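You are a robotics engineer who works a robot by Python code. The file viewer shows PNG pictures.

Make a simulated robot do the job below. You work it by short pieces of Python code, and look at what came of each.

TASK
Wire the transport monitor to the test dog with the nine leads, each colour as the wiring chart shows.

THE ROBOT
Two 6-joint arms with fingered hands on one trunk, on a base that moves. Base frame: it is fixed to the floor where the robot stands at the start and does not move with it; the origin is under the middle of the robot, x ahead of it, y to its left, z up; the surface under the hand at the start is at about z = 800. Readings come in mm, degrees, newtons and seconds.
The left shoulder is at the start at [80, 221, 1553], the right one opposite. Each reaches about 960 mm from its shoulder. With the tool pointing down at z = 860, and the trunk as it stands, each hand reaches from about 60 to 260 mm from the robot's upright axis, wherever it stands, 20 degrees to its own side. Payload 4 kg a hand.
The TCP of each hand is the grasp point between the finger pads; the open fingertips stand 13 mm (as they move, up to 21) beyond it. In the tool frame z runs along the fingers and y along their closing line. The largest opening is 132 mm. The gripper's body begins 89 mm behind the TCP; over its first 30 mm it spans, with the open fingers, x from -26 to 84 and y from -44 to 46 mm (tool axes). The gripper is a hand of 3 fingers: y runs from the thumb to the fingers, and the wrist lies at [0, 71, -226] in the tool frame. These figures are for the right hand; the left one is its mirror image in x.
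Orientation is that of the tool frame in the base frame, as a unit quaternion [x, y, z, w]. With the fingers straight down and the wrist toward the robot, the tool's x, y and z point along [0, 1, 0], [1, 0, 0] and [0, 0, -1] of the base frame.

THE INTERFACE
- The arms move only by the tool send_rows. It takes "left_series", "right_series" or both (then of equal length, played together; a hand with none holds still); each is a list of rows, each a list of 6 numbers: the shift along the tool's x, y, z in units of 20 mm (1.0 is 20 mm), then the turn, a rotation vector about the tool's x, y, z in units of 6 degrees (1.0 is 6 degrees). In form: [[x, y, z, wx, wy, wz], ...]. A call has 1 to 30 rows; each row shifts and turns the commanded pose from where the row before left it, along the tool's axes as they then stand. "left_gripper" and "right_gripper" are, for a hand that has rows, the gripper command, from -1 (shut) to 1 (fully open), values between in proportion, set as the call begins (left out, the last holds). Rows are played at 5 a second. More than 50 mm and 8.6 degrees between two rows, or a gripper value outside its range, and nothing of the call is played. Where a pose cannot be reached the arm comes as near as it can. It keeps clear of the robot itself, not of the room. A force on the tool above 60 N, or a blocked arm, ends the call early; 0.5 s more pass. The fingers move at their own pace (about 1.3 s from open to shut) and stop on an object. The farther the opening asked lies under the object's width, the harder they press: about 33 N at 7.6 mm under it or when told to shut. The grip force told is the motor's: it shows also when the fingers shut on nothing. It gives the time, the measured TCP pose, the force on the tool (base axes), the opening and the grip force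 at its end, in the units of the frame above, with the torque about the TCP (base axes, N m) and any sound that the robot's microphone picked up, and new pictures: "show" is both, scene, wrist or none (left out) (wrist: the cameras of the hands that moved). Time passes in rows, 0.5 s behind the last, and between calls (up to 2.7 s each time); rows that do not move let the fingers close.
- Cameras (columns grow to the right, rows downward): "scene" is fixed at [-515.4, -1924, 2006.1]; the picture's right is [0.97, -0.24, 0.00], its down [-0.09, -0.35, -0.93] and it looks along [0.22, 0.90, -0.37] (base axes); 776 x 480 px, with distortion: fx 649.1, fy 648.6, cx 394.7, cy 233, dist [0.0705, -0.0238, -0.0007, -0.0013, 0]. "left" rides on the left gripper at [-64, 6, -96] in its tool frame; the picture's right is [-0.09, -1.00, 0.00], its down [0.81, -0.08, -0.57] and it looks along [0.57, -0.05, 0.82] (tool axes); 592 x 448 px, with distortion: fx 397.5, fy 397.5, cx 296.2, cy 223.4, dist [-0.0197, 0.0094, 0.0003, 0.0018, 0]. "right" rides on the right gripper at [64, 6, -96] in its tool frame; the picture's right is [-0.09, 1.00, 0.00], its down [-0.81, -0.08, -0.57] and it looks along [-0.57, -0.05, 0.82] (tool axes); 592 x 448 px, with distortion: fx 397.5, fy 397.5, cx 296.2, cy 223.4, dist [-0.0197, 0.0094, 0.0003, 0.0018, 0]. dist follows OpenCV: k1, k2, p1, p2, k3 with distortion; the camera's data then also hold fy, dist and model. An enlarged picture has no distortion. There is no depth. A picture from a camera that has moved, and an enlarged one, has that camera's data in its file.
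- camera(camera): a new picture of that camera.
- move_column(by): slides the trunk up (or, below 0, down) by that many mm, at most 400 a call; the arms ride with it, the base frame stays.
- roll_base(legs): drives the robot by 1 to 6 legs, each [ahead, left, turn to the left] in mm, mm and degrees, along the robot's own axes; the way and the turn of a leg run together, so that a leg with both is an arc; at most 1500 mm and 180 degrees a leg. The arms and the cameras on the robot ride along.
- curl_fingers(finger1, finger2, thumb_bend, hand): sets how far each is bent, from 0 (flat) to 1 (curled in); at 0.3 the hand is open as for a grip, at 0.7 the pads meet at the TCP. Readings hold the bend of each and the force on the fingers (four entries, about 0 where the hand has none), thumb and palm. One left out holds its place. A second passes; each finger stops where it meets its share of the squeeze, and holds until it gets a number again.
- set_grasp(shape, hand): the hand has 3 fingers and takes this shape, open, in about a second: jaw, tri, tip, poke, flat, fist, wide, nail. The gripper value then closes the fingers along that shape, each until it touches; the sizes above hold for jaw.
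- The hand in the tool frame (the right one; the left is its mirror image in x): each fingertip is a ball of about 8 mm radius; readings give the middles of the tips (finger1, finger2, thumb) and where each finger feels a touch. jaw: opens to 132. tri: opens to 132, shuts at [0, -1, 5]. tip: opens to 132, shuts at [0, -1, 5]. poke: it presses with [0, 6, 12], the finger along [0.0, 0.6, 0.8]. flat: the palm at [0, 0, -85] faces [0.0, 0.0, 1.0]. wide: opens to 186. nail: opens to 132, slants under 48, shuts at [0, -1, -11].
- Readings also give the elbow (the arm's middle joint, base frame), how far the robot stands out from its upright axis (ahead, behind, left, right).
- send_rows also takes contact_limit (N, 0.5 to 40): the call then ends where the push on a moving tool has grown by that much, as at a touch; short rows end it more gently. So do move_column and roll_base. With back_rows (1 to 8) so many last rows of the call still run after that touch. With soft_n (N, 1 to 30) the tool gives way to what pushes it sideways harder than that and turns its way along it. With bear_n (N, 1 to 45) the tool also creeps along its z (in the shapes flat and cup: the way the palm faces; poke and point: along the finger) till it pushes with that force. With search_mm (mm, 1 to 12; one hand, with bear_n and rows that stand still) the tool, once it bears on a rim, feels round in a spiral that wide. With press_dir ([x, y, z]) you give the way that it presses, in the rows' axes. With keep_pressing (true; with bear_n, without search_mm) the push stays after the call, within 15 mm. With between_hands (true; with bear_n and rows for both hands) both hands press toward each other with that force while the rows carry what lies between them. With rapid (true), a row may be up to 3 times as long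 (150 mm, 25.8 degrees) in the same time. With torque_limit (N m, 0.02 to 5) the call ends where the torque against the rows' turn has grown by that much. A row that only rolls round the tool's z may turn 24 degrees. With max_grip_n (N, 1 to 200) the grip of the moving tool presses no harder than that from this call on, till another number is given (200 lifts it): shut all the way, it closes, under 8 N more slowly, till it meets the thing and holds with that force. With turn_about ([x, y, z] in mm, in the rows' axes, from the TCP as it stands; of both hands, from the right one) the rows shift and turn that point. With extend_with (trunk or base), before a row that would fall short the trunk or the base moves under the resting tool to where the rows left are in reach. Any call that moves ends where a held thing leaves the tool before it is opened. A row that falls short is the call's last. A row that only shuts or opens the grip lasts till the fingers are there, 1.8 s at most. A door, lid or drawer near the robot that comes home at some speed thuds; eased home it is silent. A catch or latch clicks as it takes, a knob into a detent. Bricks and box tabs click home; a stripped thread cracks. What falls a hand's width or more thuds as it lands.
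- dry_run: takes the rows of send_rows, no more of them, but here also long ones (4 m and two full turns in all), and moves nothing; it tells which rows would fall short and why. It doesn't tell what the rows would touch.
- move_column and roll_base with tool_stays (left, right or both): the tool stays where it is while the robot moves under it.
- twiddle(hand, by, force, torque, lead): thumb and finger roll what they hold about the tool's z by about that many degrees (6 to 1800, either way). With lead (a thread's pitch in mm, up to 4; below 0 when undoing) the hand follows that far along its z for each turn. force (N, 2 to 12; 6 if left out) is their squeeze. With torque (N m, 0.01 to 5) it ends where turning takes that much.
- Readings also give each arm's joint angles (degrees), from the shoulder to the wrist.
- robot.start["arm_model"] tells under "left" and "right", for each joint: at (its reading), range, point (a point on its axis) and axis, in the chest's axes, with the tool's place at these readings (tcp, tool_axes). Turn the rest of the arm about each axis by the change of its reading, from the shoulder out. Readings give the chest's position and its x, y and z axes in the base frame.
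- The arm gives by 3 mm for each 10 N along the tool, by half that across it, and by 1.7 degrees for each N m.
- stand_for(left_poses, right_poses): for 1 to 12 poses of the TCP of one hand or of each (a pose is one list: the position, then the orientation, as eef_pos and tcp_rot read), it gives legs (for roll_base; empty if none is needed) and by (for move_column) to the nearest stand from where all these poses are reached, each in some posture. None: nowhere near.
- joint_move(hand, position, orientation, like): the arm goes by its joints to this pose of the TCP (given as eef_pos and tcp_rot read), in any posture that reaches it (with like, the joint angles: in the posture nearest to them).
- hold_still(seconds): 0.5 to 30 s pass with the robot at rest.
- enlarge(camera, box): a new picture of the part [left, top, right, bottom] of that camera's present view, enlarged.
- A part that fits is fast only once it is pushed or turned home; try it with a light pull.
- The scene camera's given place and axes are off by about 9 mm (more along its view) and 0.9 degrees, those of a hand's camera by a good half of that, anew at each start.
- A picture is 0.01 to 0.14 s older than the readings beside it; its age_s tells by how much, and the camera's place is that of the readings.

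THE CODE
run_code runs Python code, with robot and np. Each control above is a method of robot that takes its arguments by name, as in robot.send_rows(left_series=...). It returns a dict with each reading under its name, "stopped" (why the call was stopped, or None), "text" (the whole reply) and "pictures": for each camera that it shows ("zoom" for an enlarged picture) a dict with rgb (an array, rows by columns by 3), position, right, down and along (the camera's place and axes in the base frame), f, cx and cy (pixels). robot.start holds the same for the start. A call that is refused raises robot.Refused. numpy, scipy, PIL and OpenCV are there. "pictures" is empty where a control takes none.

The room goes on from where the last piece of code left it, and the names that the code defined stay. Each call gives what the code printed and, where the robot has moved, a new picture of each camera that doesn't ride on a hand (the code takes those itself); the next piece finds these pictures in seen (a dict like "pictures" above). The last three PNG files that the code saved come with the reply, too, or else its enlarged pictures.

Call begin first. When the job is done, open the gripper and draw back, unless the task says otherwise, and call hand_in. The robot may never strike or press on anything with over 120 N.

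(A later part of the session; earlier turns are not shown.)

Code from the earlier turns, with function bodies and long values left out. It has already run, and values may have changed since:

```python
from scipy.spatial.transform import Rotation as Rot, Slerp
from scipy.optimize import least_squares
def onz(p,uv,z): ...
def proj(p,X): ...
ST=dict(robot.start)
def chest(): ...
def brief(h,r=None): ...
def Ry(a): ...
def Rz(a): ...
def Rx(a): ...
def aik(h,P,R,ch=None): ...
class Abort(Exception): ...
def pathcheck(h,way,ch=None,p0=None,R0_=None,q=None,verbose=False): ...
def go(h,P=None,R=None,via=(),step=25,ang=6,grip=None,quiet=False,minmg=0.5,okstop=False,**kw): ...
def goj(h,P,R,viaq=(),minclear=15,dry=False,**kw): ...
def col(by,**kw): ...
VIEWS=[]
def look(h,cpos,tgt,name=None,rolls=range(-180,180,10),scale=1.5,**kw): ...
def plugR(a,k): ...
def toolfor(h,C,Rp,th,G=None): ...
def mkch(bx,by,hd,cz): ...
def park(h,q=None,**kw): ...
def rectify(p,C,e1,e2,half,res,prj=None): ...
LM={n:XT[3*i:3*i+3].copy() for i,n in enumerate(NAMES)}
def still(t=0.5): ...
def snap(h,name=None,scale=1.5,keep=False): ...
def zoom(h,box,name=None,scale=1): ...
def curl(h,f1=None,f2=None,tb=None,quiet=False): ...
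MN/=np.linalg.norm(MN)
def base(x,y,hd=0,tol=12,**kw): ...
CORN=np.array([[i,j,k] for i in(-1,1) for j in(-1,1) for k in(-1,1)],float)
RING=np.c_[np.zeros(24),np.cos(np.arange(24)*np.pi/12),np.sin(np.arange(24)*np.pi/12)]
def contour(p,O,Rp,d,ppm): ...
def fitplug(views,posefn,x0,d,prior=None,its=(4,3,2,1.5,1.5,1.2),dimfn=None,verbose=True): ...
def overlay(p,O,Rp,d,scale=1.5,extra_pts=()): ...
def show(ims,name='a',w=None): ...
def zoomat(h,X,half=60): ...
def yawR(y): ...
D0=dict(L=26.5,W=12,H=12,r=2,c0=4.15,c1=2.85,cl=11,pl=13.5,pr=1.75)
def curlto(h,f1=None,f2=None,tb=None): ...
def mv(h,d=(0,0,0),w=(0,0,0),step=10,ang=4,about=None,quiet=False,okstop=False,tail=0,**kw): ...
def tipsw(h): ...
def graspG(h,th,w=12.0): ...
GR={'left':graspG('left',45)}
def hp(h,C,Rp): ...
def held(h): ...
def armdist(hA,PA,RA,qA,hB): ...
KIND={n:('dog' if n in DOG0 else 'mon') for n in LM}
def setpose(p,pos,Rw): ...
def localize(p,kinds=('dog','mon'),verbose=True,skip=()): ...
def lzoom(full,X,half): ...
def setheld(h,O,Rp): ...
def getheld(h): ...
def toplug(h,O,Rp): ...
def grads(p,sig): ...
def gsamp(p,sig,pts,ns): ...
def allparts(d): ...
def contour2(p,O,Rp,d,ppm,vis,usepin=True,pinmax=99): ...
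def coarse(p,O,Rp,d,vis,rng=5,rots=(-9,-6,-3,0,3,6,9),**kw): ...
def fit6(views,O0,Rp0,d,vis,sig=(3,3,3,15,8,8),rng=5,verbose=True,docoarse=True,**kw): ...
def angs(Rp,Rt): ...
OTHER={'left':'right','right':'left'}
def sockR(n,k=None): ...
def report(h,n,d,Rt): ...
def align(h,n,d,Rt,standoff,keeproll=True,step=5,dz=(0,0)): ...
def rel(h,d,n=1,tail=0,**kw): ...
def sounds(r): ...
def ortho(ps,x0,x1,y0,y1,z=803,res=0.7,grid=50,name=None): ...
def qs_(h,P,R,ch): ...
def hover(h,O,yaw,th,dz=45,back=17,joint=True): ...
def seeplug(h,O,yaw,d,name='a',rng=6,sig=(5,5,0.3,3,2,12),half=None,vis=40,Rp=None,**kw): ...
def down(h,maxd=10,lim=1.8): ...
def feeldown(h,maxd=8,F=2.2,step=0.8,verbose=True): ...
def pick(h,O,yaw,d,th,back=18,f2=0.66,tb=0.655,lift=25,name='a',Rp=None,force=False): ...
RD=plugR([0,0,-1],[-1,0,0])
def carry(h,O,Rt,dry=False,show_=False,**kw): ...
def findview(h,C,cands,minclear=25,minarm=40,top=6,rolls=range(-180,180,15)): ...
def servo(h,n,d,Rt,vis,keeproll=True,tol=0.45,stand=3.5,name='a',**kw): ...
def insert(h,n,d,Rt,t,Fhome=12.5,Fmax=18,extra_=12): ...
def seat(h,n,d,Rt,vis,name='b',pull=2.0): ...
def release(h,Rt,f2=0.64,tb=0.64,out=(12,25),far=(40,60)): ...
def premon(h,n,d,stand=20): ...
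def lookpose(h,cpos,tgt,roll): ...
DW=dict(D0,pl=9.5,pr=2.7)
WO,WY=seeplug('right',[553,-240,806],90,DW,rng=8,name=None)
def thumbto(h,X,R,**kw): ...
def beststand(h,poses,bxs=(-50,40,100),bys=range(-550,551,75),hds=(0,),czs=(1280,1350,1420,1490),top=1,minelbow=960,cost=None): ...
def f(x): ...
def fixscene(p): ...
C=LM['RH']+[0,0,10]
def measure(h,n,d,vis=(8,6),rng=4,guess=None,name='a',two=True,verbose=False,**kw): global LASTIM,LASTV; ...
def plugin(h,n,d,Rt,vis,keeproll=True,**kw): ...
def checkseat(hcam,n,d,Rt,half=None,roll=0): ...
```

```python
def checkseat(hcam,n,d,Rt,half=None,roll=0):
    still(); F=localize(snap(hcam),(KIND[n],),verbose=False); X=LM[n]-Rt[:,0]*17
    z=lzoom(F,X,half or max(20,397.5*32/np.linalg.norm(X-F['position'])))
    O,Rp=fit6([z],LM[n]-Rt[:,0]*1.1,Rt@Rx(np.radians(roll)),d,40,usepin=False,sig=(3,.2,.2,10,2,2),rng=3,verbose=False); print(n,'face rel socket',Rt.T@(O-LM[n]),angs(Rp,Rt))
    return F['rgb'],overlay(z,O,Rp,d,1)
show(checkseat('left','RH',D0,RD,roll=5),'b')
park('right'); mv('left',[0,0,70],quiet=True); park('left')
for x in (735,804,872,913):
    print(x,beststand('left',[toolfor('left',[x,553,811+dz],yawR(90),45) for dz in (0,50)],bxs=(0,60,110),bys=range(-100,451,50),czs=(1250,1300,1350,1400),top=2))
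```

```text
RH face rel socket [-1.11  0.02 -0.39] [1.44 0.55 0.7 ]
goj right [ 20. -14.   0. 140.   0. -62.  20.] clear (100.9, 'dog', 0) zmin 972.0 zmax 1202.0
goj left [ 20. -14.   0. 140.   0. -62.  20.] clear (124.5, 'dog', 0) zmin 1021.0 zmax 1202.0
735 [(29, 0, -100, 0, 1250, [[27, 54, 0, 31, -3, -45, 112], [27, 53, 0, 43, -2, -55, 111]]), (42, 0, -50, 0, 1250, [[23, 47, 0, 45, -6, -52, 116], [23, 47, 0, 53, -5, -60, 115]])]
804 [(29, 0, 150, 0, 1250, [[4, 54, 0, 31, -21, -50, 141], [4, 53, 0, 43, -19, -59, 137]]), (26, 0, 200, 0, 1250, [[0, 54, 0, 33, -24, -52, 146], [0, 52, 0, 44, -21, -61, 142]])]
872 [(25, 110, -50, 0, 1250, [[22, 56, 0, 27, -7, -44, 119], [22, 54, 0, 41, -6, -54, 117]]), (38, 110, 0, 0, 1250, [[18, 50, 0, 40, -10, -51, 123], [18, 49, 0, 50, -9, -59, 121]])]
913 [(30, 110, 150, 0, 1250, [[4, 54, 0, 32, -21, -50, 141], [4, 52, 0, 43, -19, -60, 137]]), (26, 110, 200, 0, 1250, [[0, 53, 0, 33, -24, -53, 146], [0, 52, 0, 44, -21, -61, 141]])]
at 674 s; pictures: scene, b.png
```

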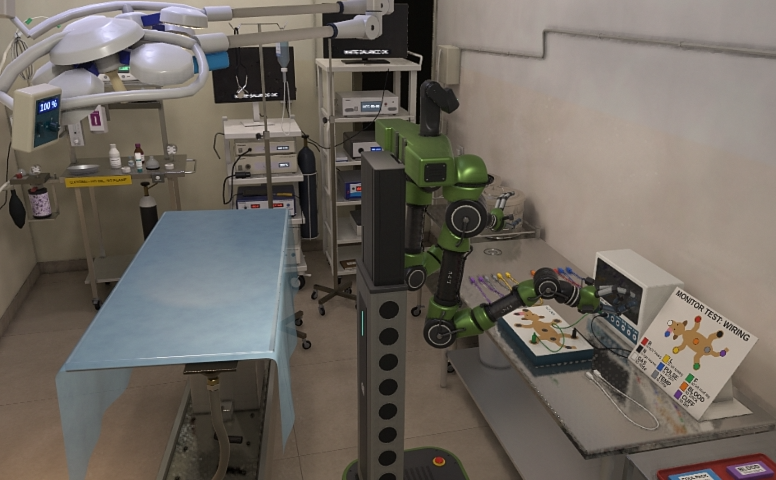

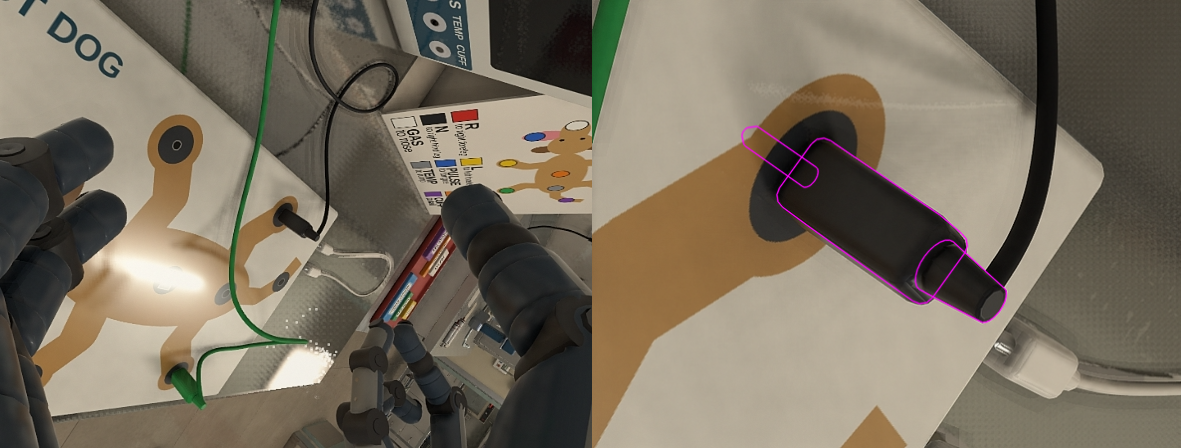

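```python
col(1310-chest()[0][2]); base(70,-30)
curlto('left',0.4,0.5,0.5)
hover('left',[750,600,806],90,50,dz=70); still()
ZA=zoomat('left',[770,570,806],85); pa=snap('left')
P,R=toolfor('left',[770,625,870],yawR(90),75); print(aik('left',P,R))
goj('left',P,R,quiet=True); still(); ZB=zoomat('left',[760,578,806],60)
show([ZA['rgb'],ZB['rgb']],'a'); show([pa['rgb']],'b')
```

```text
chest [   1.   -57.8 1307.4]
base [68.4, -28.9, 0.2] chest [  68.8  -31.1 1308.6]
bend [0.4, 0.5, 0.5] tips [[-11.3, 57.3, 5.6], [12.1, 40.8, 4.8], [-0.4, -41.4, 3.7]]
goj left [ 27.  40.   0.  61.   2. -63. 112.] clear (56.2, 'table', 2) zmin 883.0 zmax 1075.0
[]
Traceback (most recent call last):
  File "code88", line 7, in <module>
    goj('left',P,R,quiet=True); still(); ZB=zoomat('left',[760,578,806],60)
    ~~~^^^^^^^^^^^^^^^^^^^^^^^
  File "code12", line 40, in goj
    if not s: raise Abort('no ik '+str(aik(h,P,R)))
              ^^^^^^^^^^^^^^^^^^^^^^^^^^^^^^^^^^^^^
Abort: no ik []
at 685 s; pictures: scene, 700_zoom.png
```

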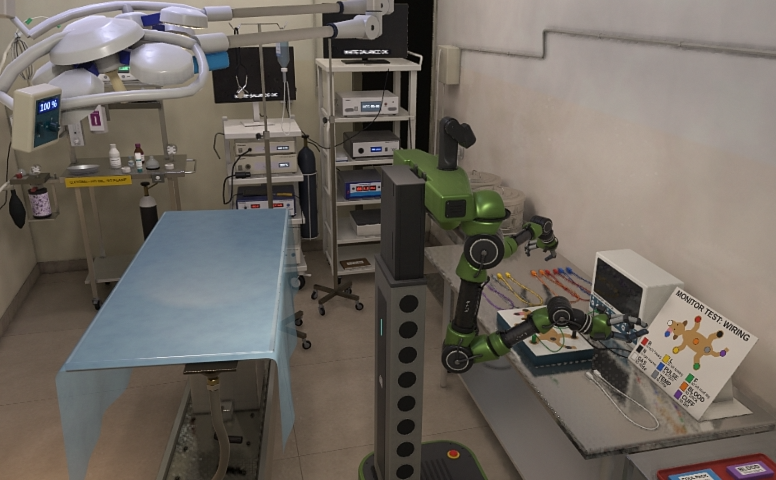

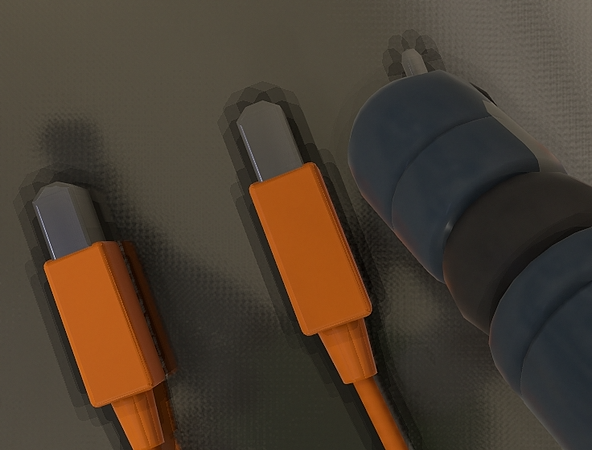

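```python
mv('left',[-75,-30,-10],quiet=True); curlto('left',0.3,0.3,0.3); still(); ZB=zoomat('left',[738,572,806],50)
mv('left',[150,-10,0],quiet=True); still(); ZC=zoomat('left',[738,572,806],50)
show([ZB['rgb'],ZC['rgb']],'a')
im1,_=rectify(VIEWS[8],LM['back']+[0,0,-1.3],np.array([1.,0,0]),np.array([0,1.,0]),14,0.08)
im2,_=rectify(VIEWS[6],LM['BLOOD']-MN*.7+[0,0,-1.9],np.array([0,1.,0]),np.array([0,0,1.]),14,0.08)
im3,_=rectify(VIEWS[9],LM['tongue']+[0,0,-1.3],np.array([1.,0,0]),np.array([0,1.,0]),14,0.08)
show([im1,im2,im3],'b')
print(onz(ZA,(75,258),808),onz(ZA,(282,178),808))
```

```text
bend [0.3, 0.3, 0.29] tips [[-12.5, 73.6, 5.1], [11.4, 73.1, 6.3], [0.2, -75.1, 3.5]]
[729.65 577.76 808.  ] [770.42 578.9  808.  ]
at 693 s; pictures: scene, a.png, b.png
```

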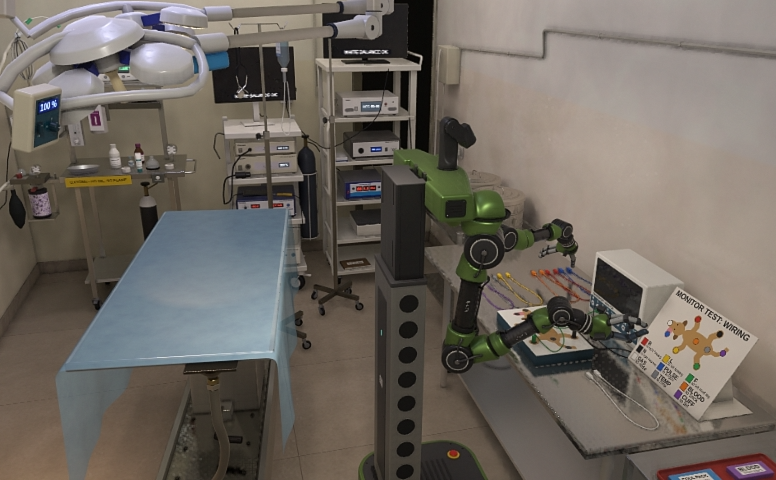

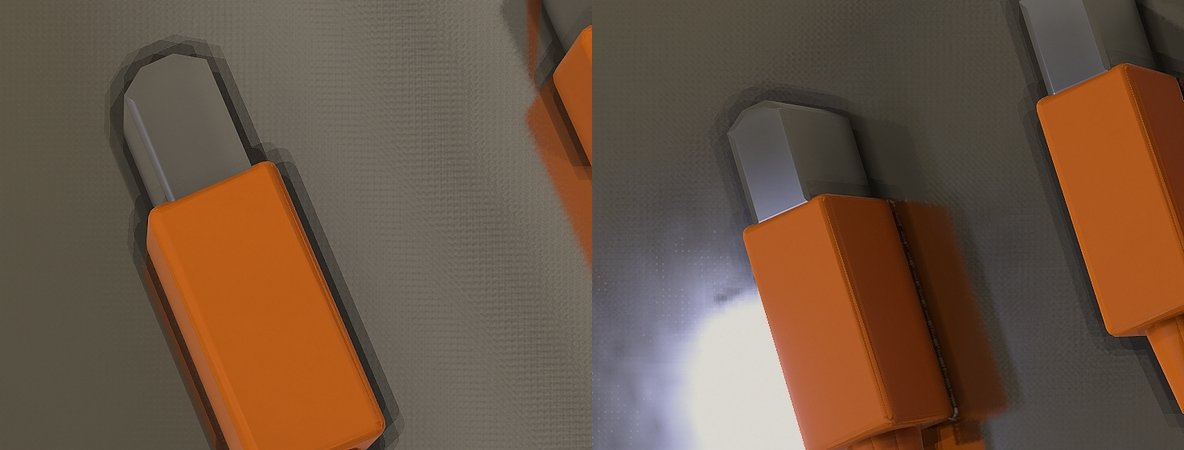

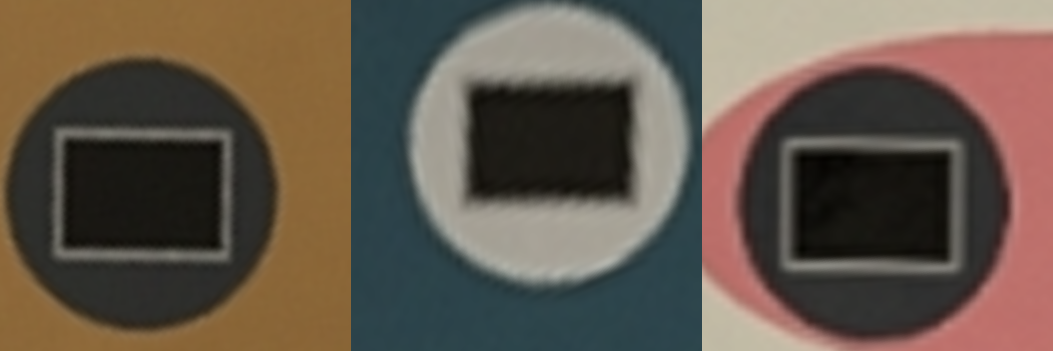

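```python
def pinpart(d):
    if 'pw' in d:
        c=CORN[:4].copy(); c[:,0]=0; b=c*[0,d['pw']/2,d['ph']/2]
        return np.vstack([b,b+[d['pl']-d['ch'],0,0],c*[0,d['tw']/2,d['th']/2]+[d['pl'],0,0]])
    return np.vstack([RING*d['pr'],RING*d['pr']+[d['pl']-1.2,0,0],RING*d['pr']*.55+[d['pl'],0,0]])
DR=dict(L=26,W=12,H=16,r=1.0,c0=4.15,c1=2.85,cl=11,pl=13,pw=8,ph=12,ch=2,tw=3,th=6)
from scipy.optimize import minimize
VS=[ZA,ZB,ZC]; PS=[]
for z in VS:
    O,Rp=fit6([z],np.array([729.6,577.7,808.]),yawR(91),DR,40,sig=(5,5,.1,1,1,8),rng=5); PS.append((O,Rp))
def score(d,PS):
    s=0
    for z,(O,Rp) in zip(VS,PS):
        ppm=z['f']/((O-z['position'])@z['along']); X,xs,ns,ks=contour2(z,O,Rp,d,ppm,40); g=gsamp(z,max(1.2,0.2*ppm),xs,ns); s+=(g/(g+.1)).mean()
    return s
for it in range(3):
    for k,st in dict(W=.25,H=.4,L=.3,pw=.25,ph=.4,pl=.3,ch=.3,tw=.6,th=.8,r=.25).items():
        c=[(score(dict(DR,**{k:DR[k]+i*st}),PS),DR[k]+i*st) for i in range(-3,4) if DR[k]+i*st>0.1]; DR[k]=round(max(c)[1],2)
    PS=[fit6([z],np.r_[O[:2],800.3+DR['H']/2],yawR(np.degrees(np.arctan2(Rp[1,0],Rp[0,0]))),DR,40,sig=(5,5,.3,1,1,8),rng=2,verbose=False) for z,(O,Rp) in zip(VS,PS)]
    print(DR,score(DR,PS))
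print([p[0] for p in PS])
show([overlay(z,O,Rp,DR,1) for z,(O,Rp) in zip(VS[1:],PS[1:])])
```

```text
fit6 [ 0.58 -2.5   3.6   1.01  0.64  0.38] coarse [(np.float64(0.72), [1.3, -1.5], 0)] pts [(226, 236)] med 0.08
fit6 [ 0.17 -1.23  0.01 -1.07 -6.43  0.94] coarse [(np.float64(0.78), [1.3, -0.5], 0)] pts [(172, 180)] med 0.04
fit6 [-1.14 -0.61 -0.    9.35 -5.62 -2.73] coarse [(np.float64(0.58), [1.3, 0.9], 0)] pts [(184, 208)] med 0.05
{'L': 26.9, 'W': 12.0, 'H': 16.4, 'r': 1.0, 'c0': 4.15, 'c1': 2.85, 'cl': 11, 'pl': 13.0, 'pw': 8.0, 'ph': 12.0, 'ch': 2.3, 'tw': 3.0, 'th': 8.4} 2.37036000071272
{'L': 26.9, 'W': 12.25, 'H': 16.0, 'r': 1.0, 'c0': 4.15, 'c1': 2.85, 'cl': 11, 'pl': 13.0, 'pw': 8.0, 'ph': 12.4, 'ch': 2.3, 'tw': 3.0, 'th': 9.2} 2.3975727167325322
{'L': 27.2, 'W': 12.5, 'H': 15.6, 'r': 1.0, 'c0': 4.15, 'c1': 2.85, 'cl': 11, 'pl': 13.0, 'pw': 8.0, 'ph': 13.2, 'ch': 2.0, 'tw': 2.4, 'th': 9.2} 2.424124166461448
[array([731.69, 578.53, 810.04]), array([730.83, 577.7 , 808.05]), array([730.5 , 576.52, 808.36])]
at 693 s; pictures: a.png
```

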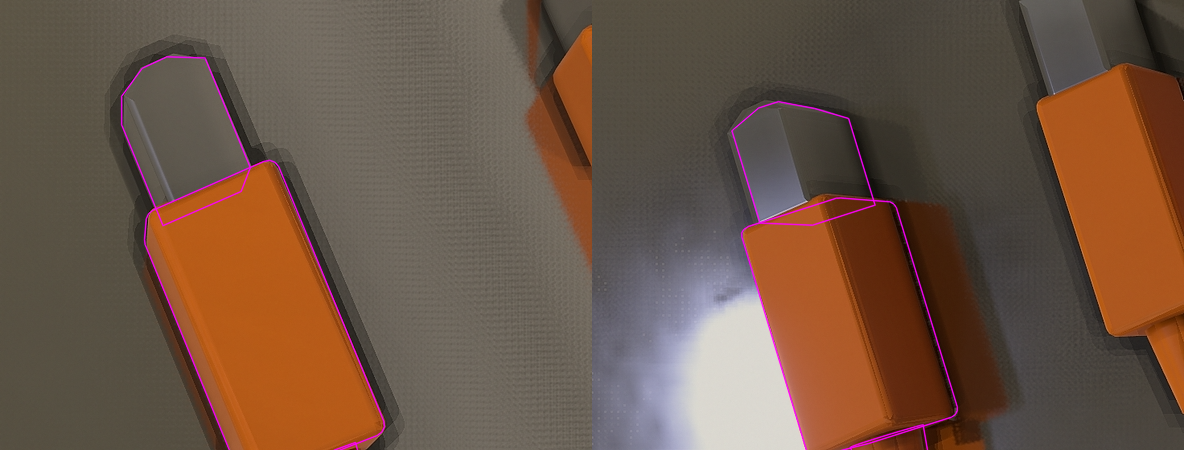

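```python
DR=dict(L=26.5,W=12,H=15.7,r=1.0,c0=4.15,c1=2.85,cl=11,pl=13,pw=8,ph=11.7,ch=2.2,tw=3,th=7)
curlto('left',0.45,0.58,0.58)
hover('left',[730.8,577.5,808],91,40,dz=45,joint=False)
PO,PY=seeplug('left',[730.8,577.5,808],91,DR,name='b'); PO[2]=806
pick('left',PO,PY,DR,40)
O,Rp=getheld('left'); setheld('left',O+Rp[:,2]*1.0,Rp)
```

```text
bend [0.45, 0.56, 0.57] tips [[-11.9, 49.2, 6.3], [12.2, 30.9, 5.6], [0.2, -30.3, 3.8]]
fit6 [ 0.08  0.56 -0.13  0.1  -0.18  0.51] coarse [(np.float64(0.74), [-0.4, 0.6], 0)] pts [(233, 243)] med 0.07
plug at [730.24 577.57 807.87] yaw 91.5 roll,pitch [ 0.1  -0.18]
bend [1.0, 0.66, 0.65] tips [[-11.6, -21.0, -44.0], [12.4, 15.2, 4.5], [0.0, -17.8, 3.3]]
feel 4 Fz 3.41 tips z [813.82 809.53] ff [0.0, 0.0, 0.0, 0.0, 4.1, 0.0] [None, None, [4.4, -17.8, 14.9]]
feel 0 Fz 3.33 tips z [812.17 809.14] ff [0.0, 0.0, 0.0, 0.0, 3.4, 0.0] [None, None, [4.9, -19.3, 14.2]]
{'finger2': 0.76, 'thumb_bend': 0.76} tips [[-11.6, -21.0, -44.0], [11.8, 7.9, 2.6], [0.3, -11.9, 5.6]] bend [1.0, 0.71, 0.69] ff [0.1, 14.0, 0.1, 0.0, 15.0, 0.0] gf 14.7 gap 36.0
touch [None, [8.4, 4.3, 4.1], [2.4, -8.2, 5.0]]
lifted ff [0.1, 12.5, 0.0, 0.0, 12.3, 0.0] [[12.1, 5.3, 1.3], [0.3, -11.9, 5.6]] F [0.12, 0.08, -0.1]
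at 711 s; pictures: scene, b.png, a.png
```

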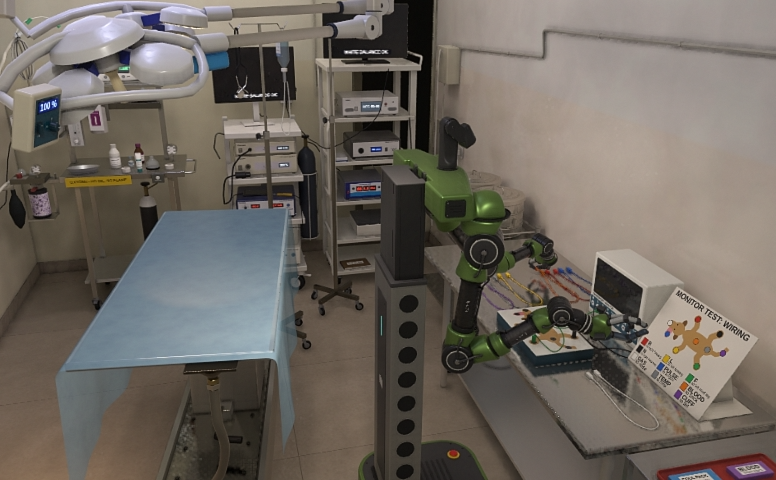

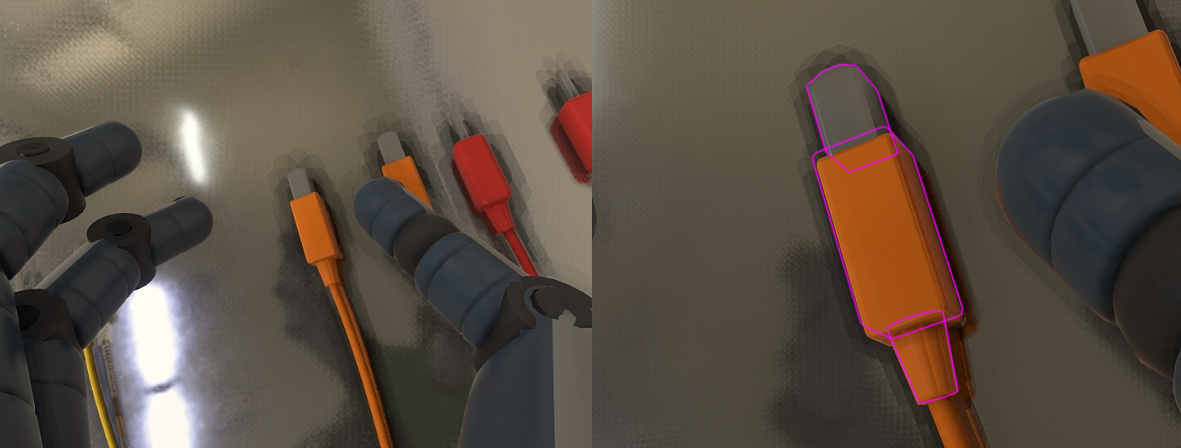

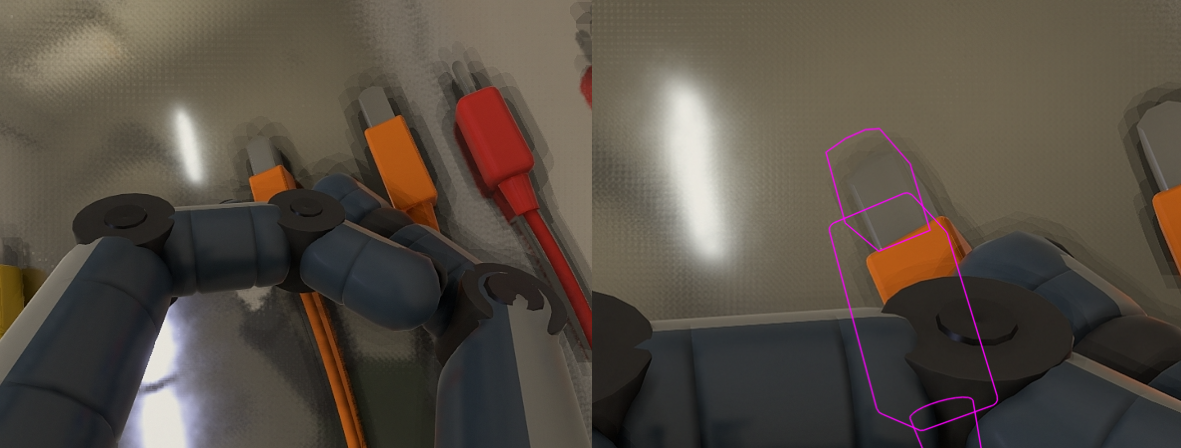

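```python
still(); print(ST['left_fingertips'],ST['left_touch'],ST['left_finger forces'])
O,Rp=getheld('left'); z=zoomat('left',O,60)
O2,Rp2=fit6([z],O-Rp[:,0]*3,Rp@Rz(np.radians(8)),DR,4,sig=(5,4,1.5,6,5,12),rng=6)
C,Rg=held('left'); print('face rel pinch',Rg.T@(O2-C),angs(Rp2,Rg))
zs=zoom('scene',[510,250,590,300])
show([overlay(z,O2,Rp2,DR,1),zs['rgb']])
```

```text
[[-11.6, -21.0, -44.0], [12.4, 3.8, 0.0], [-0.6, -12.7, 4.6]] [None, [8.2, 0.0, 4.0], [1.1, -10.1, 4.8]] [0.0, 14.8, 0.0, 0.0, 14.8, 0.1]
fit6 [-1.24 -2.58 -0.44  5.75 -0.51 -1.28] coarse [(np.float64(0.49), [3.1, -0.4], 0)] pts [(65, 86)] med 0.08
face rel pinch [14.15 -2.64 -2.94] [ 5.77 -0.1   7.1 ]
at 714 s; pictures: scene, a.png
```

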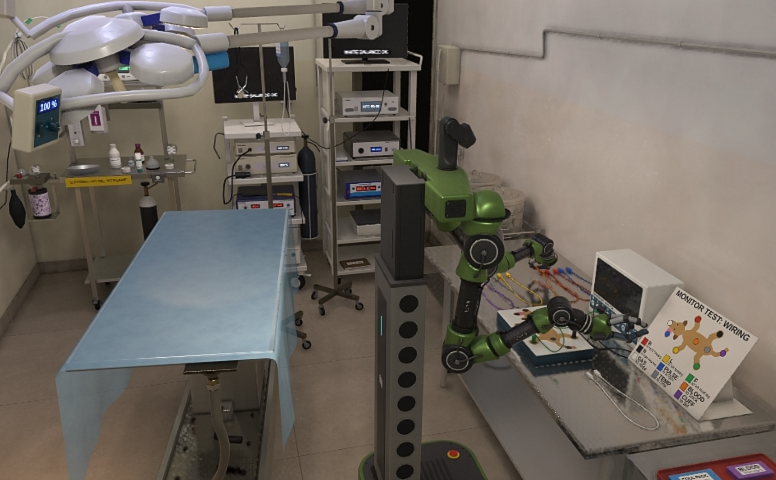

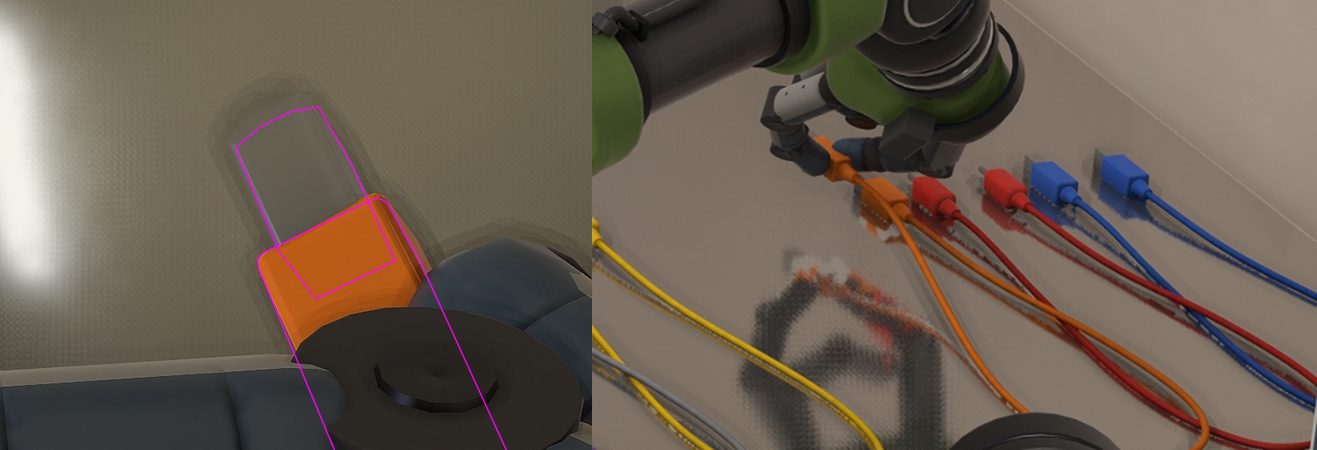

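```python
rel('left',[0,0,-19],4,1); feeldown('left',8,F=1.5)
curl('left',None,0.64,0.645,quiet=True); rel('left',[0,0,40],5,1)
def graspG(h,th,w=12.0):
    s=1 if h=='right' else -1
    d=w+12.3; sb=12/d; cb=np.sqrt(1-sb*sb)
    v=np.array([s*cb,sb,0]); z=np.array([0,0,1.]); t=np.radians(th)
    a=np.cos(t)*z+np.sin(t)*v; k=-np.sin(t)*z+np.cos(t)*v
    return np.array([-6*s,2.5,4.3]),np.array([a,np.cross(k,a),k]).T
def pick(h,O,yaw,d,th,back=19,cf=4.5,ct=4.5,lift=25,name='a',Rp=None,force=False):
    Rp=yawR(yaw) if Rp is None else Rp; O=np.array(O,float); O[2]=806; GR[h]=graspG(h,th,d['W'])
    hy=np.sqrt((d['W']+12.3)**2-144)/2
    bf=lambda y:0.7-(y-8.3)/168; bt=lambda y:0.7-(-y-8.6)/168
    P,R=hp(h,O-back*Rp[:,0]+[0,0,26],Rp); go(h,P,R,step=10,ang=2,quiet=True)
    curlto(h,1.0,bf(2.5+hy+cf),bt(2.5-hy-ct)); rel(h,[0,0,-17],3,1)
    ok,ff=feeldown(h,10,F=3)
    pa=snap(h)
    if not force and (not ok or ff[1]>0.8 or ff[4]<0.5):
        show([pa['rgb']],name or 'a'); raise Abort('not down on the table with the thumb')
    r=curl(h,None,bf(2.5+hy-8),bt(2.5-hy+9)); print('touch',r.get(h+'_touch'))
    if r[h+'_grasp_force']<8: raise Abort('no grip')
    C=held(h)[0]; setheld(h,C+Rp[:,0]*back-Rp[:,2]*(10.3-d['H']/2),Rp)
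    rel(h,[0,0,lift],4,2); still(1.5); print('lifted ff',ST[h+'_finger forces'],ST[h+'_fingertips'][1:],'F',ST[h+'_mean force'])
    O2,Rp2=getheld(h); z=zoomat(h,O2,70)
    O3,Rp3=fit6([z],O2,Rp2,d,6,sig=(5,4,1.0,5,3,10),rng=5,verbose=False); C,Rg=held(h); print('face rel pinch',Rg.T@(O3-C),angs(Rp3,Rg))
    if name: show([pa['rgb'],overlay(z,O3,Rp3,d,1)],name)
    return O3,Rp3
curlto('left',0.45,0.58,0.58)
PO,PY=seeplug('left',[732,575,808],95,DR,name='b')
```

```text
feel 5 Fz 2.27 tips z [812.61 812.22] ff [0.0, 15.3, 0.0, 0.0, 18.1, 0.1] [None, [8.0, 0.5, 3.6], [1.5, -10.9, 5.9]]
bend [0.45, 0.57, 0.56] tips [[-11.7, 48.7, 4.6], [12.0, 29.4, 5.3], [0.3, -31.3, 4.1]]
fit6 [  0.95  -5.26   1.48  -3.2   -2.89 -10.65] coarse [(np.float64(0.56), [4.1, -3.6], 9)] pts [(207, 247)] med 0.14
plug at [737.16 576.41 809.48] yaw 84.4 roll,pitch [-2.92 -3.17]
at 725 s; pictures: scene, b.png
```

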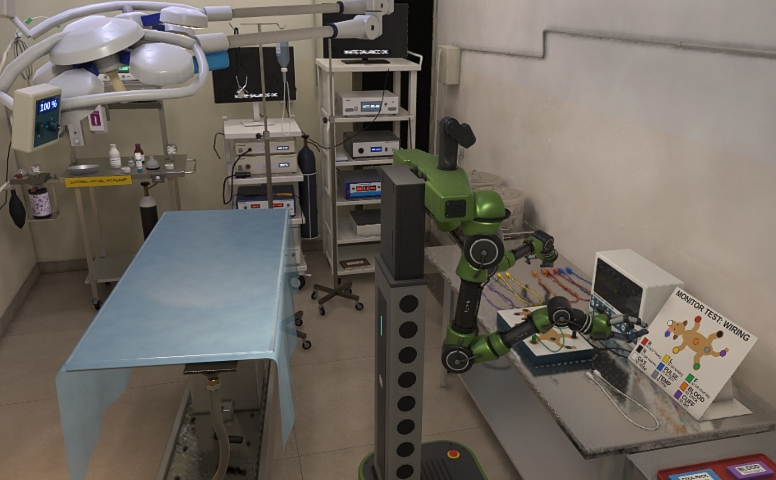

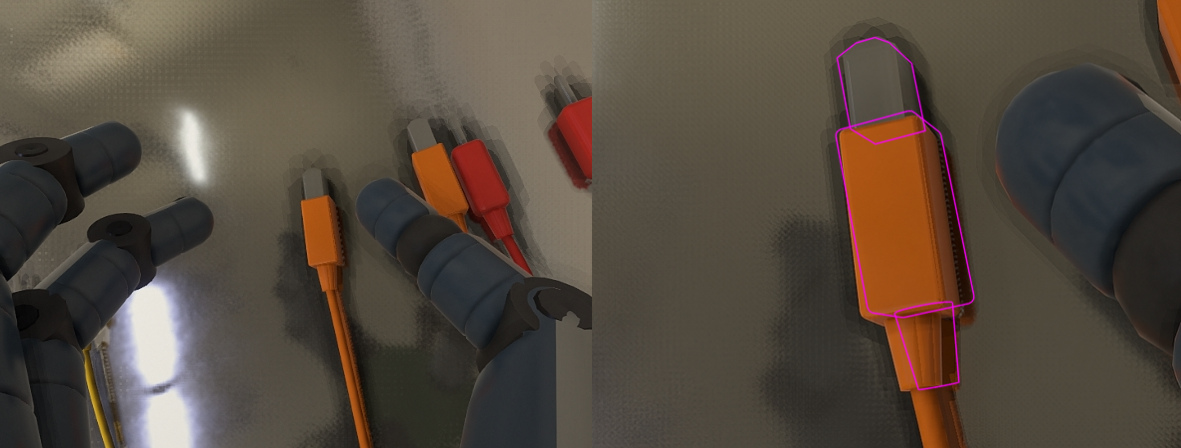

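```python
z=zoomat('left',[736,565,808],62)
post=lambda p:np.clip(((p['rgb'][...,0].astype(float)-p['rgb'][...,2])-60)/50,0,1)
z['post']=post(z)
x=fitplug([z],lambda x:(np.r_[x[:2],808],yawR(x[2])),[737.5,576,79,26.5,11.5],DR,dimfn=lambda x:dict(DR,L=x[3],W=x[4]))
for zz,(O,Rp) in zip(VS,PS):
    zz['post']=post(zz)
xx=fitplug(VS,lambda x:(np.r_[x[:2],800.3+x[5]/2],yawR(x[2])),[730.8,577.5,91,26.5,11.5,15],DR,dimfn=lambda x:dict(DR,L=x[3],W=x[4],H=x[5]))
for zz in VS[1:]:
    fitplug([zz],lambda x:(np.r_[x[:2],800.3+x[3]/2],yawR(x[2])),[730.8,577.5,91,15],DR,dimfn=lambda y:dict(DR,L=x[3],W=x[4],H=y[3]))
show([overlay(z,np.r_[x[:2],808],yawR(x[2]),dict(DR,L=x[3],W=x[4]),1.3)])
```

```text
fit [735.34 576.12  83.36  24.79   9.33] pts [(113, 135)] med mm 0.15
fit [730.81 576.96  91.49  24.96  11.58  15.43] pts [(92, 140), (92, 140), (53, 149)] med mm 0.15
fit [729.66 573.82  91.64  27.88] pts [(86, 140)] med mm 0.04
fit [737.53 572.96  91.57  25.87] pts [(60, 160)] med mm 0.05
at 725 s; pictures: a.png
```

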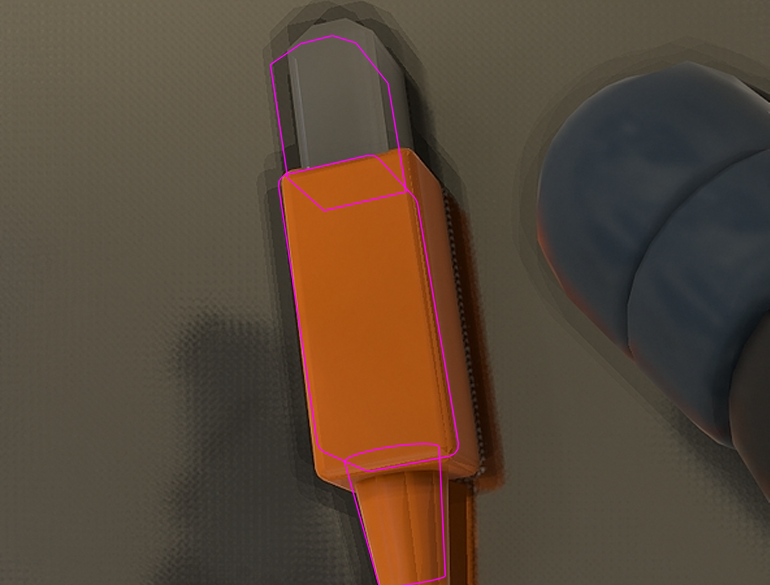

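```python
U=np.array([(283,174),(412,148),(449,455),(316,476),(481,470),(444,187)])/1.3
def f(x):
    L,W,H=x[3:]; X=np.array([[0,W/2,H],[0,-W/2,H],[-L,-W/2,H],[-L,W/2,H],[-L,-W/2,0],[0,-W/2,0]])
    return (proj(z,np.r_[x[:2],800.3]+X@yawR(x[2]).T)-U).ravel()
r=least_squares(f,[737,576,80,26,12,15]); print(r.x,r.fun)
DR.update(W=11.5,H=15.5)
z.pop('post',None)
O,Rp=fit6([z],np.r_[r.x[:2],808],yawR(r.x[2]),DR,40,sig=(2,2,.1,.5,.5,3),docoarse=False)
show([overlay(z,O,Rp,DR,1.3)])
```

```text
[736.76 576.37  80.97  26.85  11.71  12.94] [ 0.03 -0.27 -0.33  0.58  1.07 -0.29 -0.26 -1.26 -0.17  1.56 -0.4  -0.24]
fit6 [-1.41 -1.06  4.92  1.49 -2.23  0.09] coarse [] pts [(219, 224)] med 0.08
at 725 s; pictures: a.png
```

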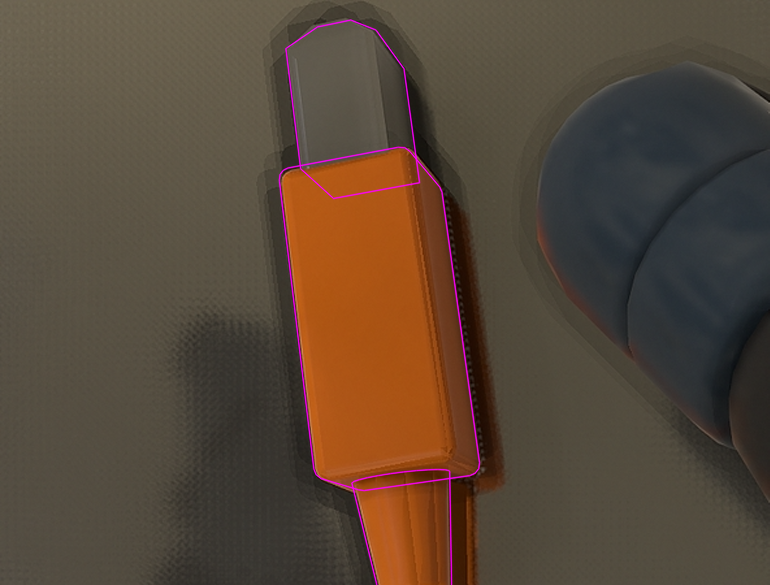

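```python
def fit6(views,O0,Rp0,d,vis,sig=(3,3,3,15,8,8),rng=5,verbose=True,docoarse=True,rots=(-9,-6,-3,0,3,6,9),**kw):
    vis=vis if hasattr(vis,'__len__') else [vis]*len(views); sig=np.array(sig,float)
    pf=lambda x:(O0+Rp0@x[:3],Rp0@Rot.from_rotvec(np.radians(x[3:])).as_matrix())
    def solve(T,x,s,robust):
        def f(x):
            O,Rp=pf(x); e=np.concatenate([w*((proj(p,O+X@Rp.T)-tg)*ns).sum(1)/ppm/s for p,X,tg,ns,ppm,w in T if len(X)])
            if robust: e=np.sign(e)*1.5*np.sqrt(np.log1p((e/1.5)**2))
            return np.r_[e,x/sig]
        return least_squares(f,x)
    x=np.zeros(6); info=[]
    if docoarse:
        T=[]
        for p,v in zip(views,vis):
            b=coarse(p,O0,Rp0,d,v,rng,rots,**kw); T.append((p,b[1],b[2],b[3],b[4],1.0)); info.append((round(float(b[0]),2),b[5].round(1).tolist(),b[6]))
        x=solve(T,x,2.0,False).x
    for rg in (1.2,0.9,0.7,0.5,0.4):
        O,Rp=pf(x); T=[]; cnt=[]
        for p,v in zip(views,vis):
            ppm=p['f']/((O-p['position'])@p['along']); X,xs,ns,ks=contour2(p,O,Rp,d,ppm,v,**kw); s=np.arange(-rg,rg+.01,0.04)
            g=gsamp(p,max(0.9,0.13*ppm),xs[:,None]+ns[:,None]*(s*ppm)[None,:,None],ns[:,None])
            j=(g*np.exp(-.5*(s/rg)**2)).argmax(1); gm=g[np.arange(len(j)),j]; good=(gm>0.05)&(j>0)&(j<len(s)-1)
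            T.append((p,X[good],(xs+ns*(s[j]*ppm)[:,None])[good],ns[good],ppm,np.sqrt(gm/(gm+.15))[good])); cnt.append((int(good.sum()),len(X)))
        r=solve(T,x,0.2,True); x=r.x
    global FITQ; FITQ=(sum(c[0] for c in cnt)/sum(c[1] for c in cnt),float(np.median(np.abs(r.fun[:-6]))*.2))
    if verbose: print('fit6',x,'coarse',info,'pts',cnt,'med',round(FITQ[1],2))
    return pf(x)
DR.update(L=27.3,W=11.9,H=15.9,pl=13.3,pw=8.1,ph=11.9)
O,Rp=fit6([z],np.r_[736.8,576.4,808],yawR(81),DR,40,sig=(2,2,.5,1,1,3),docoarse=False)
PO,PY=O,np.degrees(np.arctan2(Rp[1,0],Rp[0,0])); print(PO,PY)
O3,Rp3=pick('left',PO,PY,DR,40)
```

```text
fit6 [-0.08 -0.05  0.69  1.6  -1.68  0.23] coarse [] pts [(223, 228)] med 0.03
[736.84 576.31 808.69] 81.20443699286109
bend [1.0, 0.64, 0.66] tips [[-11.3, -22.1, -43.0], [11.8, 17.4, 4.9], [-0.1, -14.5, 3.9]]
feel 4 Fz 4.36 tips z [812.44 808.84] ff [0.1, 0.1, 0.1, 0.0, 4.2, 0.0] [None, None, [5.8, -17.0, 12.7]]
{'finger2': 0.7195975221110551, 'thumb_bend': 0.7570975221110551} tips [[-12.1, -21.9, -43.4], [12.1, 14.2, 6.9], [-0.6, -7.6, 4.3]] bend [1.0, 0.66, 0.7] ff [0.0, 11.4, 0.1, 0.1, 12.1, 0.1] gf 12.0 gap 36.0
touch [None, [9.0, 9.3, 6.0], [4.3, -2.3, 5.0]]
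lifted ff [0.0, 11.7, 0.1, 0.1, 11.6, 0.1] [[12.1, 14.2, 6.9], [-0.6, -7.6, 4.3]] F [-0.17, -0.34, 0.11]
face rel pinch [20.91 -1.29 -3.24] [-0.74 -7.72 -3.93]
at 739 s; pictures: scene, a.png
```

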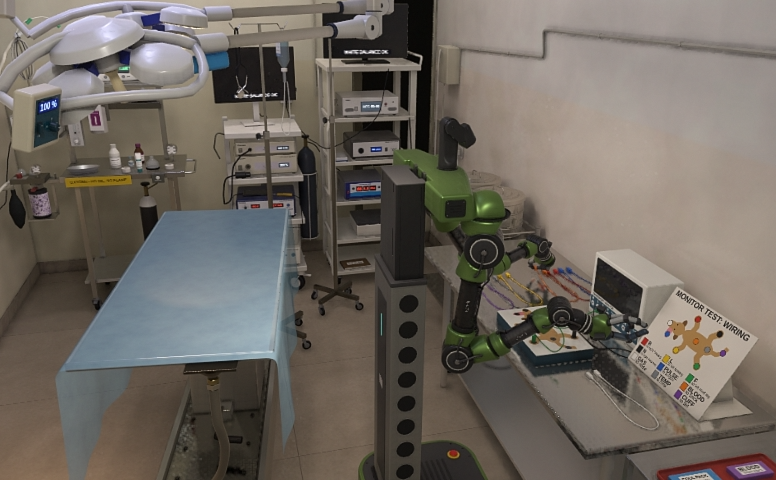

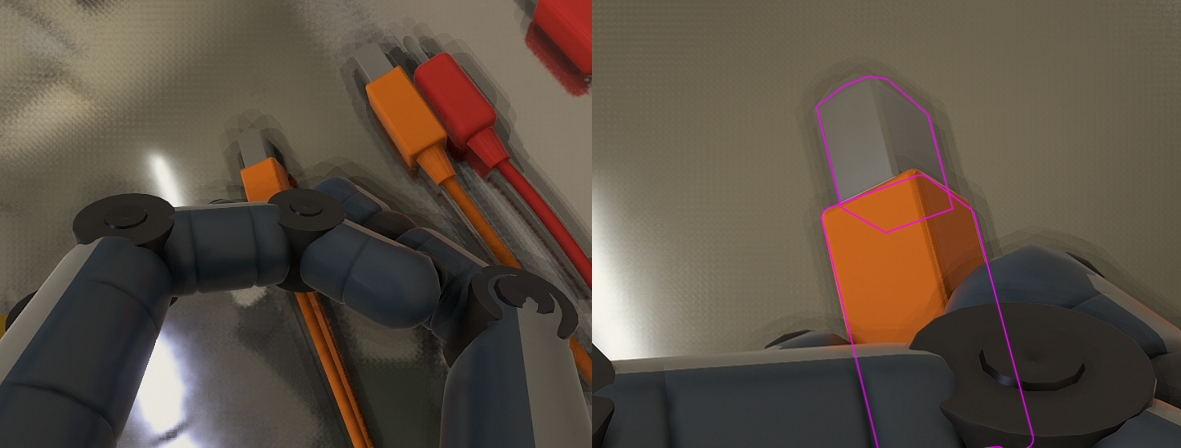

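```python
setheld('left',O3,Rp3@Ry(np.radians(4)))
curl('left',None,0.745,0.77)
O,Rp=getheld('left')
go('left',*toplug('left',[690,500,960],Rp),via=[toplug('left',O+[-5,0,60],Rp)],step=15,ang=3,quiet=True); brief('left')
DY=LM['RH']-LM['LH']; DY=DY/np.linalg.norm(DY); DY2=LM['RF']-LM['LF']; DY2/=np.linalg.norm(DY2); print(DY*100,DY2*100)
DX=(DY+DY2)/2; DX[2]=0; RDX=plugR([0,0,-1],-DX)
for O in ([620,330,960],LM['back']+[0,0,20]):
    for b in ((68,-29,1308),(68,-29,1420),(0,100,1420),(0,200,1420),(-30,50,1400)):
        print(O,b,[(t[0].round().astype(int).tolist(),round(t[1])) for t in aik('left',*toplug('left',O,RDX),mkch(b[0],b[1],0,b[2]))])
print(pathcheck('left',[toplug('left',[600,300,960],RDX)],verbose=True))
```

```text
{'finger2': 0.745, 'thumb_bend': 0.77} tips [[-12.1, -21.9, -43.4], [12.6, 14.3, 6.5], [0.1, -5.1, 0.7]] bend [1.0, 0.65, 0.75] ff [0.0, 11.0, 0.0, 0.0, 11.1, 0.1] gf 10.9 gap 34.1
left p [690.9 477.  969.7] z [ 0.12  0.76 -0.64] x [-0.57 -0.48 -0.67] F [-0.6, 0.6, -0.6] gap 34.1 gf 11.0 q [ 17  22   0 103  -6 -83 107] stop: None
[99.98  1.93  0.02] [99.98  1.91 -0.01]
[620, 330, 960] (68, -29, 1308) [([18, -5, 0, 135, -18, -64, -122], 12), ([18, -5, 0, 135, 162, 64, 58], 2)]
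[620, 330, 960] (68, -29, 1420) [([18, -12, 0, 121, -24, -44, -113], 26), ([18, -12, 0, 121, 156, 44, 67], 8)]
[620, 330, 960] (0, 100, 1420) [([-6, -4, 0, 113, -47, -58, -89], 34), ([-6, -4, 0, 113, 133, 58, 91], 31)]
[620, 330, 960] (0, 200, 1420) [([-22, 0, 0, 109, -57, -69, -79], 38), ([-22, 0, 0, 109, 123, 69, 101], 38)]
[620, 330, 960] (-30, 50, 1400) [([2, 1, 0, 111, -39, -55, -98], 36), ([2, 1, 0, 111, 141, 55, 82], 23)]
[509.9   -1.57 865.33] (68, -29, 1308) [([-55, -12, 0, 124, -70, -98, -68], 17), ([-55, -12, 0, 124, 110, 98, 112], 17)]
[509.9   -1.57 865.33] (68, -29, 1420) [([-55, -14, 0, 107, -68, -91, -50], 24), ([-55, -14, 0, 107, 112, 91, 130], 24)]
[509.9   -1.57 865.33] (0, 100, 1420) [([-57, 9, 0, 83, -68, -93, -47], 22), ([-57, 9, 0, 83, 112, 93, 133], 22)]
[509.9   -1.57 865.33] (0, 200, 1420) [([-63, 24, 0, 61, 112, 96, 141], 19), ([-63, 24, 0, 61, -68, -96, -39], 19)]
[509.9   -1.57 865.33] (-30, 50, 1400) [([-50, 5, 0, 91, 112, 88, 126], 27), ([-50, 5, 0, 91, -68, -88, -54], 27)]
[688. 472. 970.] [ 17.  23.   0. 102.  -5. -82. 111.] 33
[685. 467. 970.] [ 17.  23.   0. 103.  -4. -82. 115.] 33
[682. 461. 971.] [ 17.  22.   0. 104.  -4. -81. 118.] 34
[679. 456. 971.] [ 17.  22.   0. 105.  -3. -81. 122.] 34
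[676. 451. 971.] [ 17.  22.   0. 107.  -3. -81. 125.] 34
[672. 446. 972.] [ 18.  21.   0. 108.  -3. -81. 129.] 34
[669. 441. 972.] [ 18.  21.   0. 109.  -2. -80. 133.] 35
[666. 435. 972.] [ 18.  20.   0. 110.  -2. -80. 136.] 35
[663. 430. 973.] [ 18.  20.   0. 111.  -2. -80. 140.] 32
[660. 425. 973.] [ 18.  19.   0. 112.  -2. -79. 144.] 28
[657. 420. 973.] [ 18.  18.   0. 114.  -2. -79. 148.] 24
[654. 415. 974.] [ 18.  18.   0. 115.  -2. -78. 151.] 21
[651. 409. 974.] [ 18.  17.   0. 116.  -2. -78. 155.] 17
[648. 404. 974.] [ 18.  16.   0. 117.  -2. -77. 159.] 13
[645. 399. 975.] [ 18.  15.   0. 119.  -2. -77. 163.] 9
[642. 394. 975.] [ 19.  14.   0. 120.  -3. -76. 166.] 6
[639. 389. 975.] [ 19.  13.   0. 121.  -3. -75. 170.] 2
[636. 383. 976.] [ 19.  12.   0. 122.  -3. -75. 174.] -2
[633. 378. 976.] [ 19.  11.   0. 124.  -4. -74. 178.] -6
[629. 373. 976.] [  19.   10.    0.  125.   -5.  -73. -178.] -6
[626. 368. 977.] [  19.    9.    0.  126.   -5.  -73. -174.] -2
[623. 362. 977.] [  18.    8.    0.  127.   -6.  -72. -170.] 2
[620. 357. 977.] [  18.    6.    0.  128.   -7.  -71. -166.] 6
[617. 352. 978.] [  18.    5.    0.  130.   -8.  -70. -161.] 11
[614. 347. 978.] [  18.    4.    0.  131.   -9.  -70. -157.] 15
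[611. 342. 978.] [  17.    2.    0.  132.  -11.  -69. -153.] 15
[608. 336. 979.] [  17.    1.    0.  133.  -12.  -68. -148.] 14
[605. 331. 979.] [  17.   -0.    0.  134.  -14.  -68. -143.] 13
[602. 326. 979.] [  16.   -2.    0.  135.  -15.  -67. -139.] 12
[599. 321. 980.] [  15.   -3.    0.  136.  -17.  -66. -134.] 11
[596. 316. 980.] [  15.   -5.    0.  136.  -19.  -66. -129.] 11
[593. 310. 980.] [  14.   -6.    0.  137.  -21.  -65. -123.] 10
[590. 305. 981.] [  13.   -8.    0.  138.  -23.  -65. -118.] 9
(np.float64(-6.085143577514714), np.float64(356.013487761001), array([  12.87,   -7.92,    0.  ,  137.99,  -23.14,  -65.03, -118.16]))
at 743 s; pictures: scene
```

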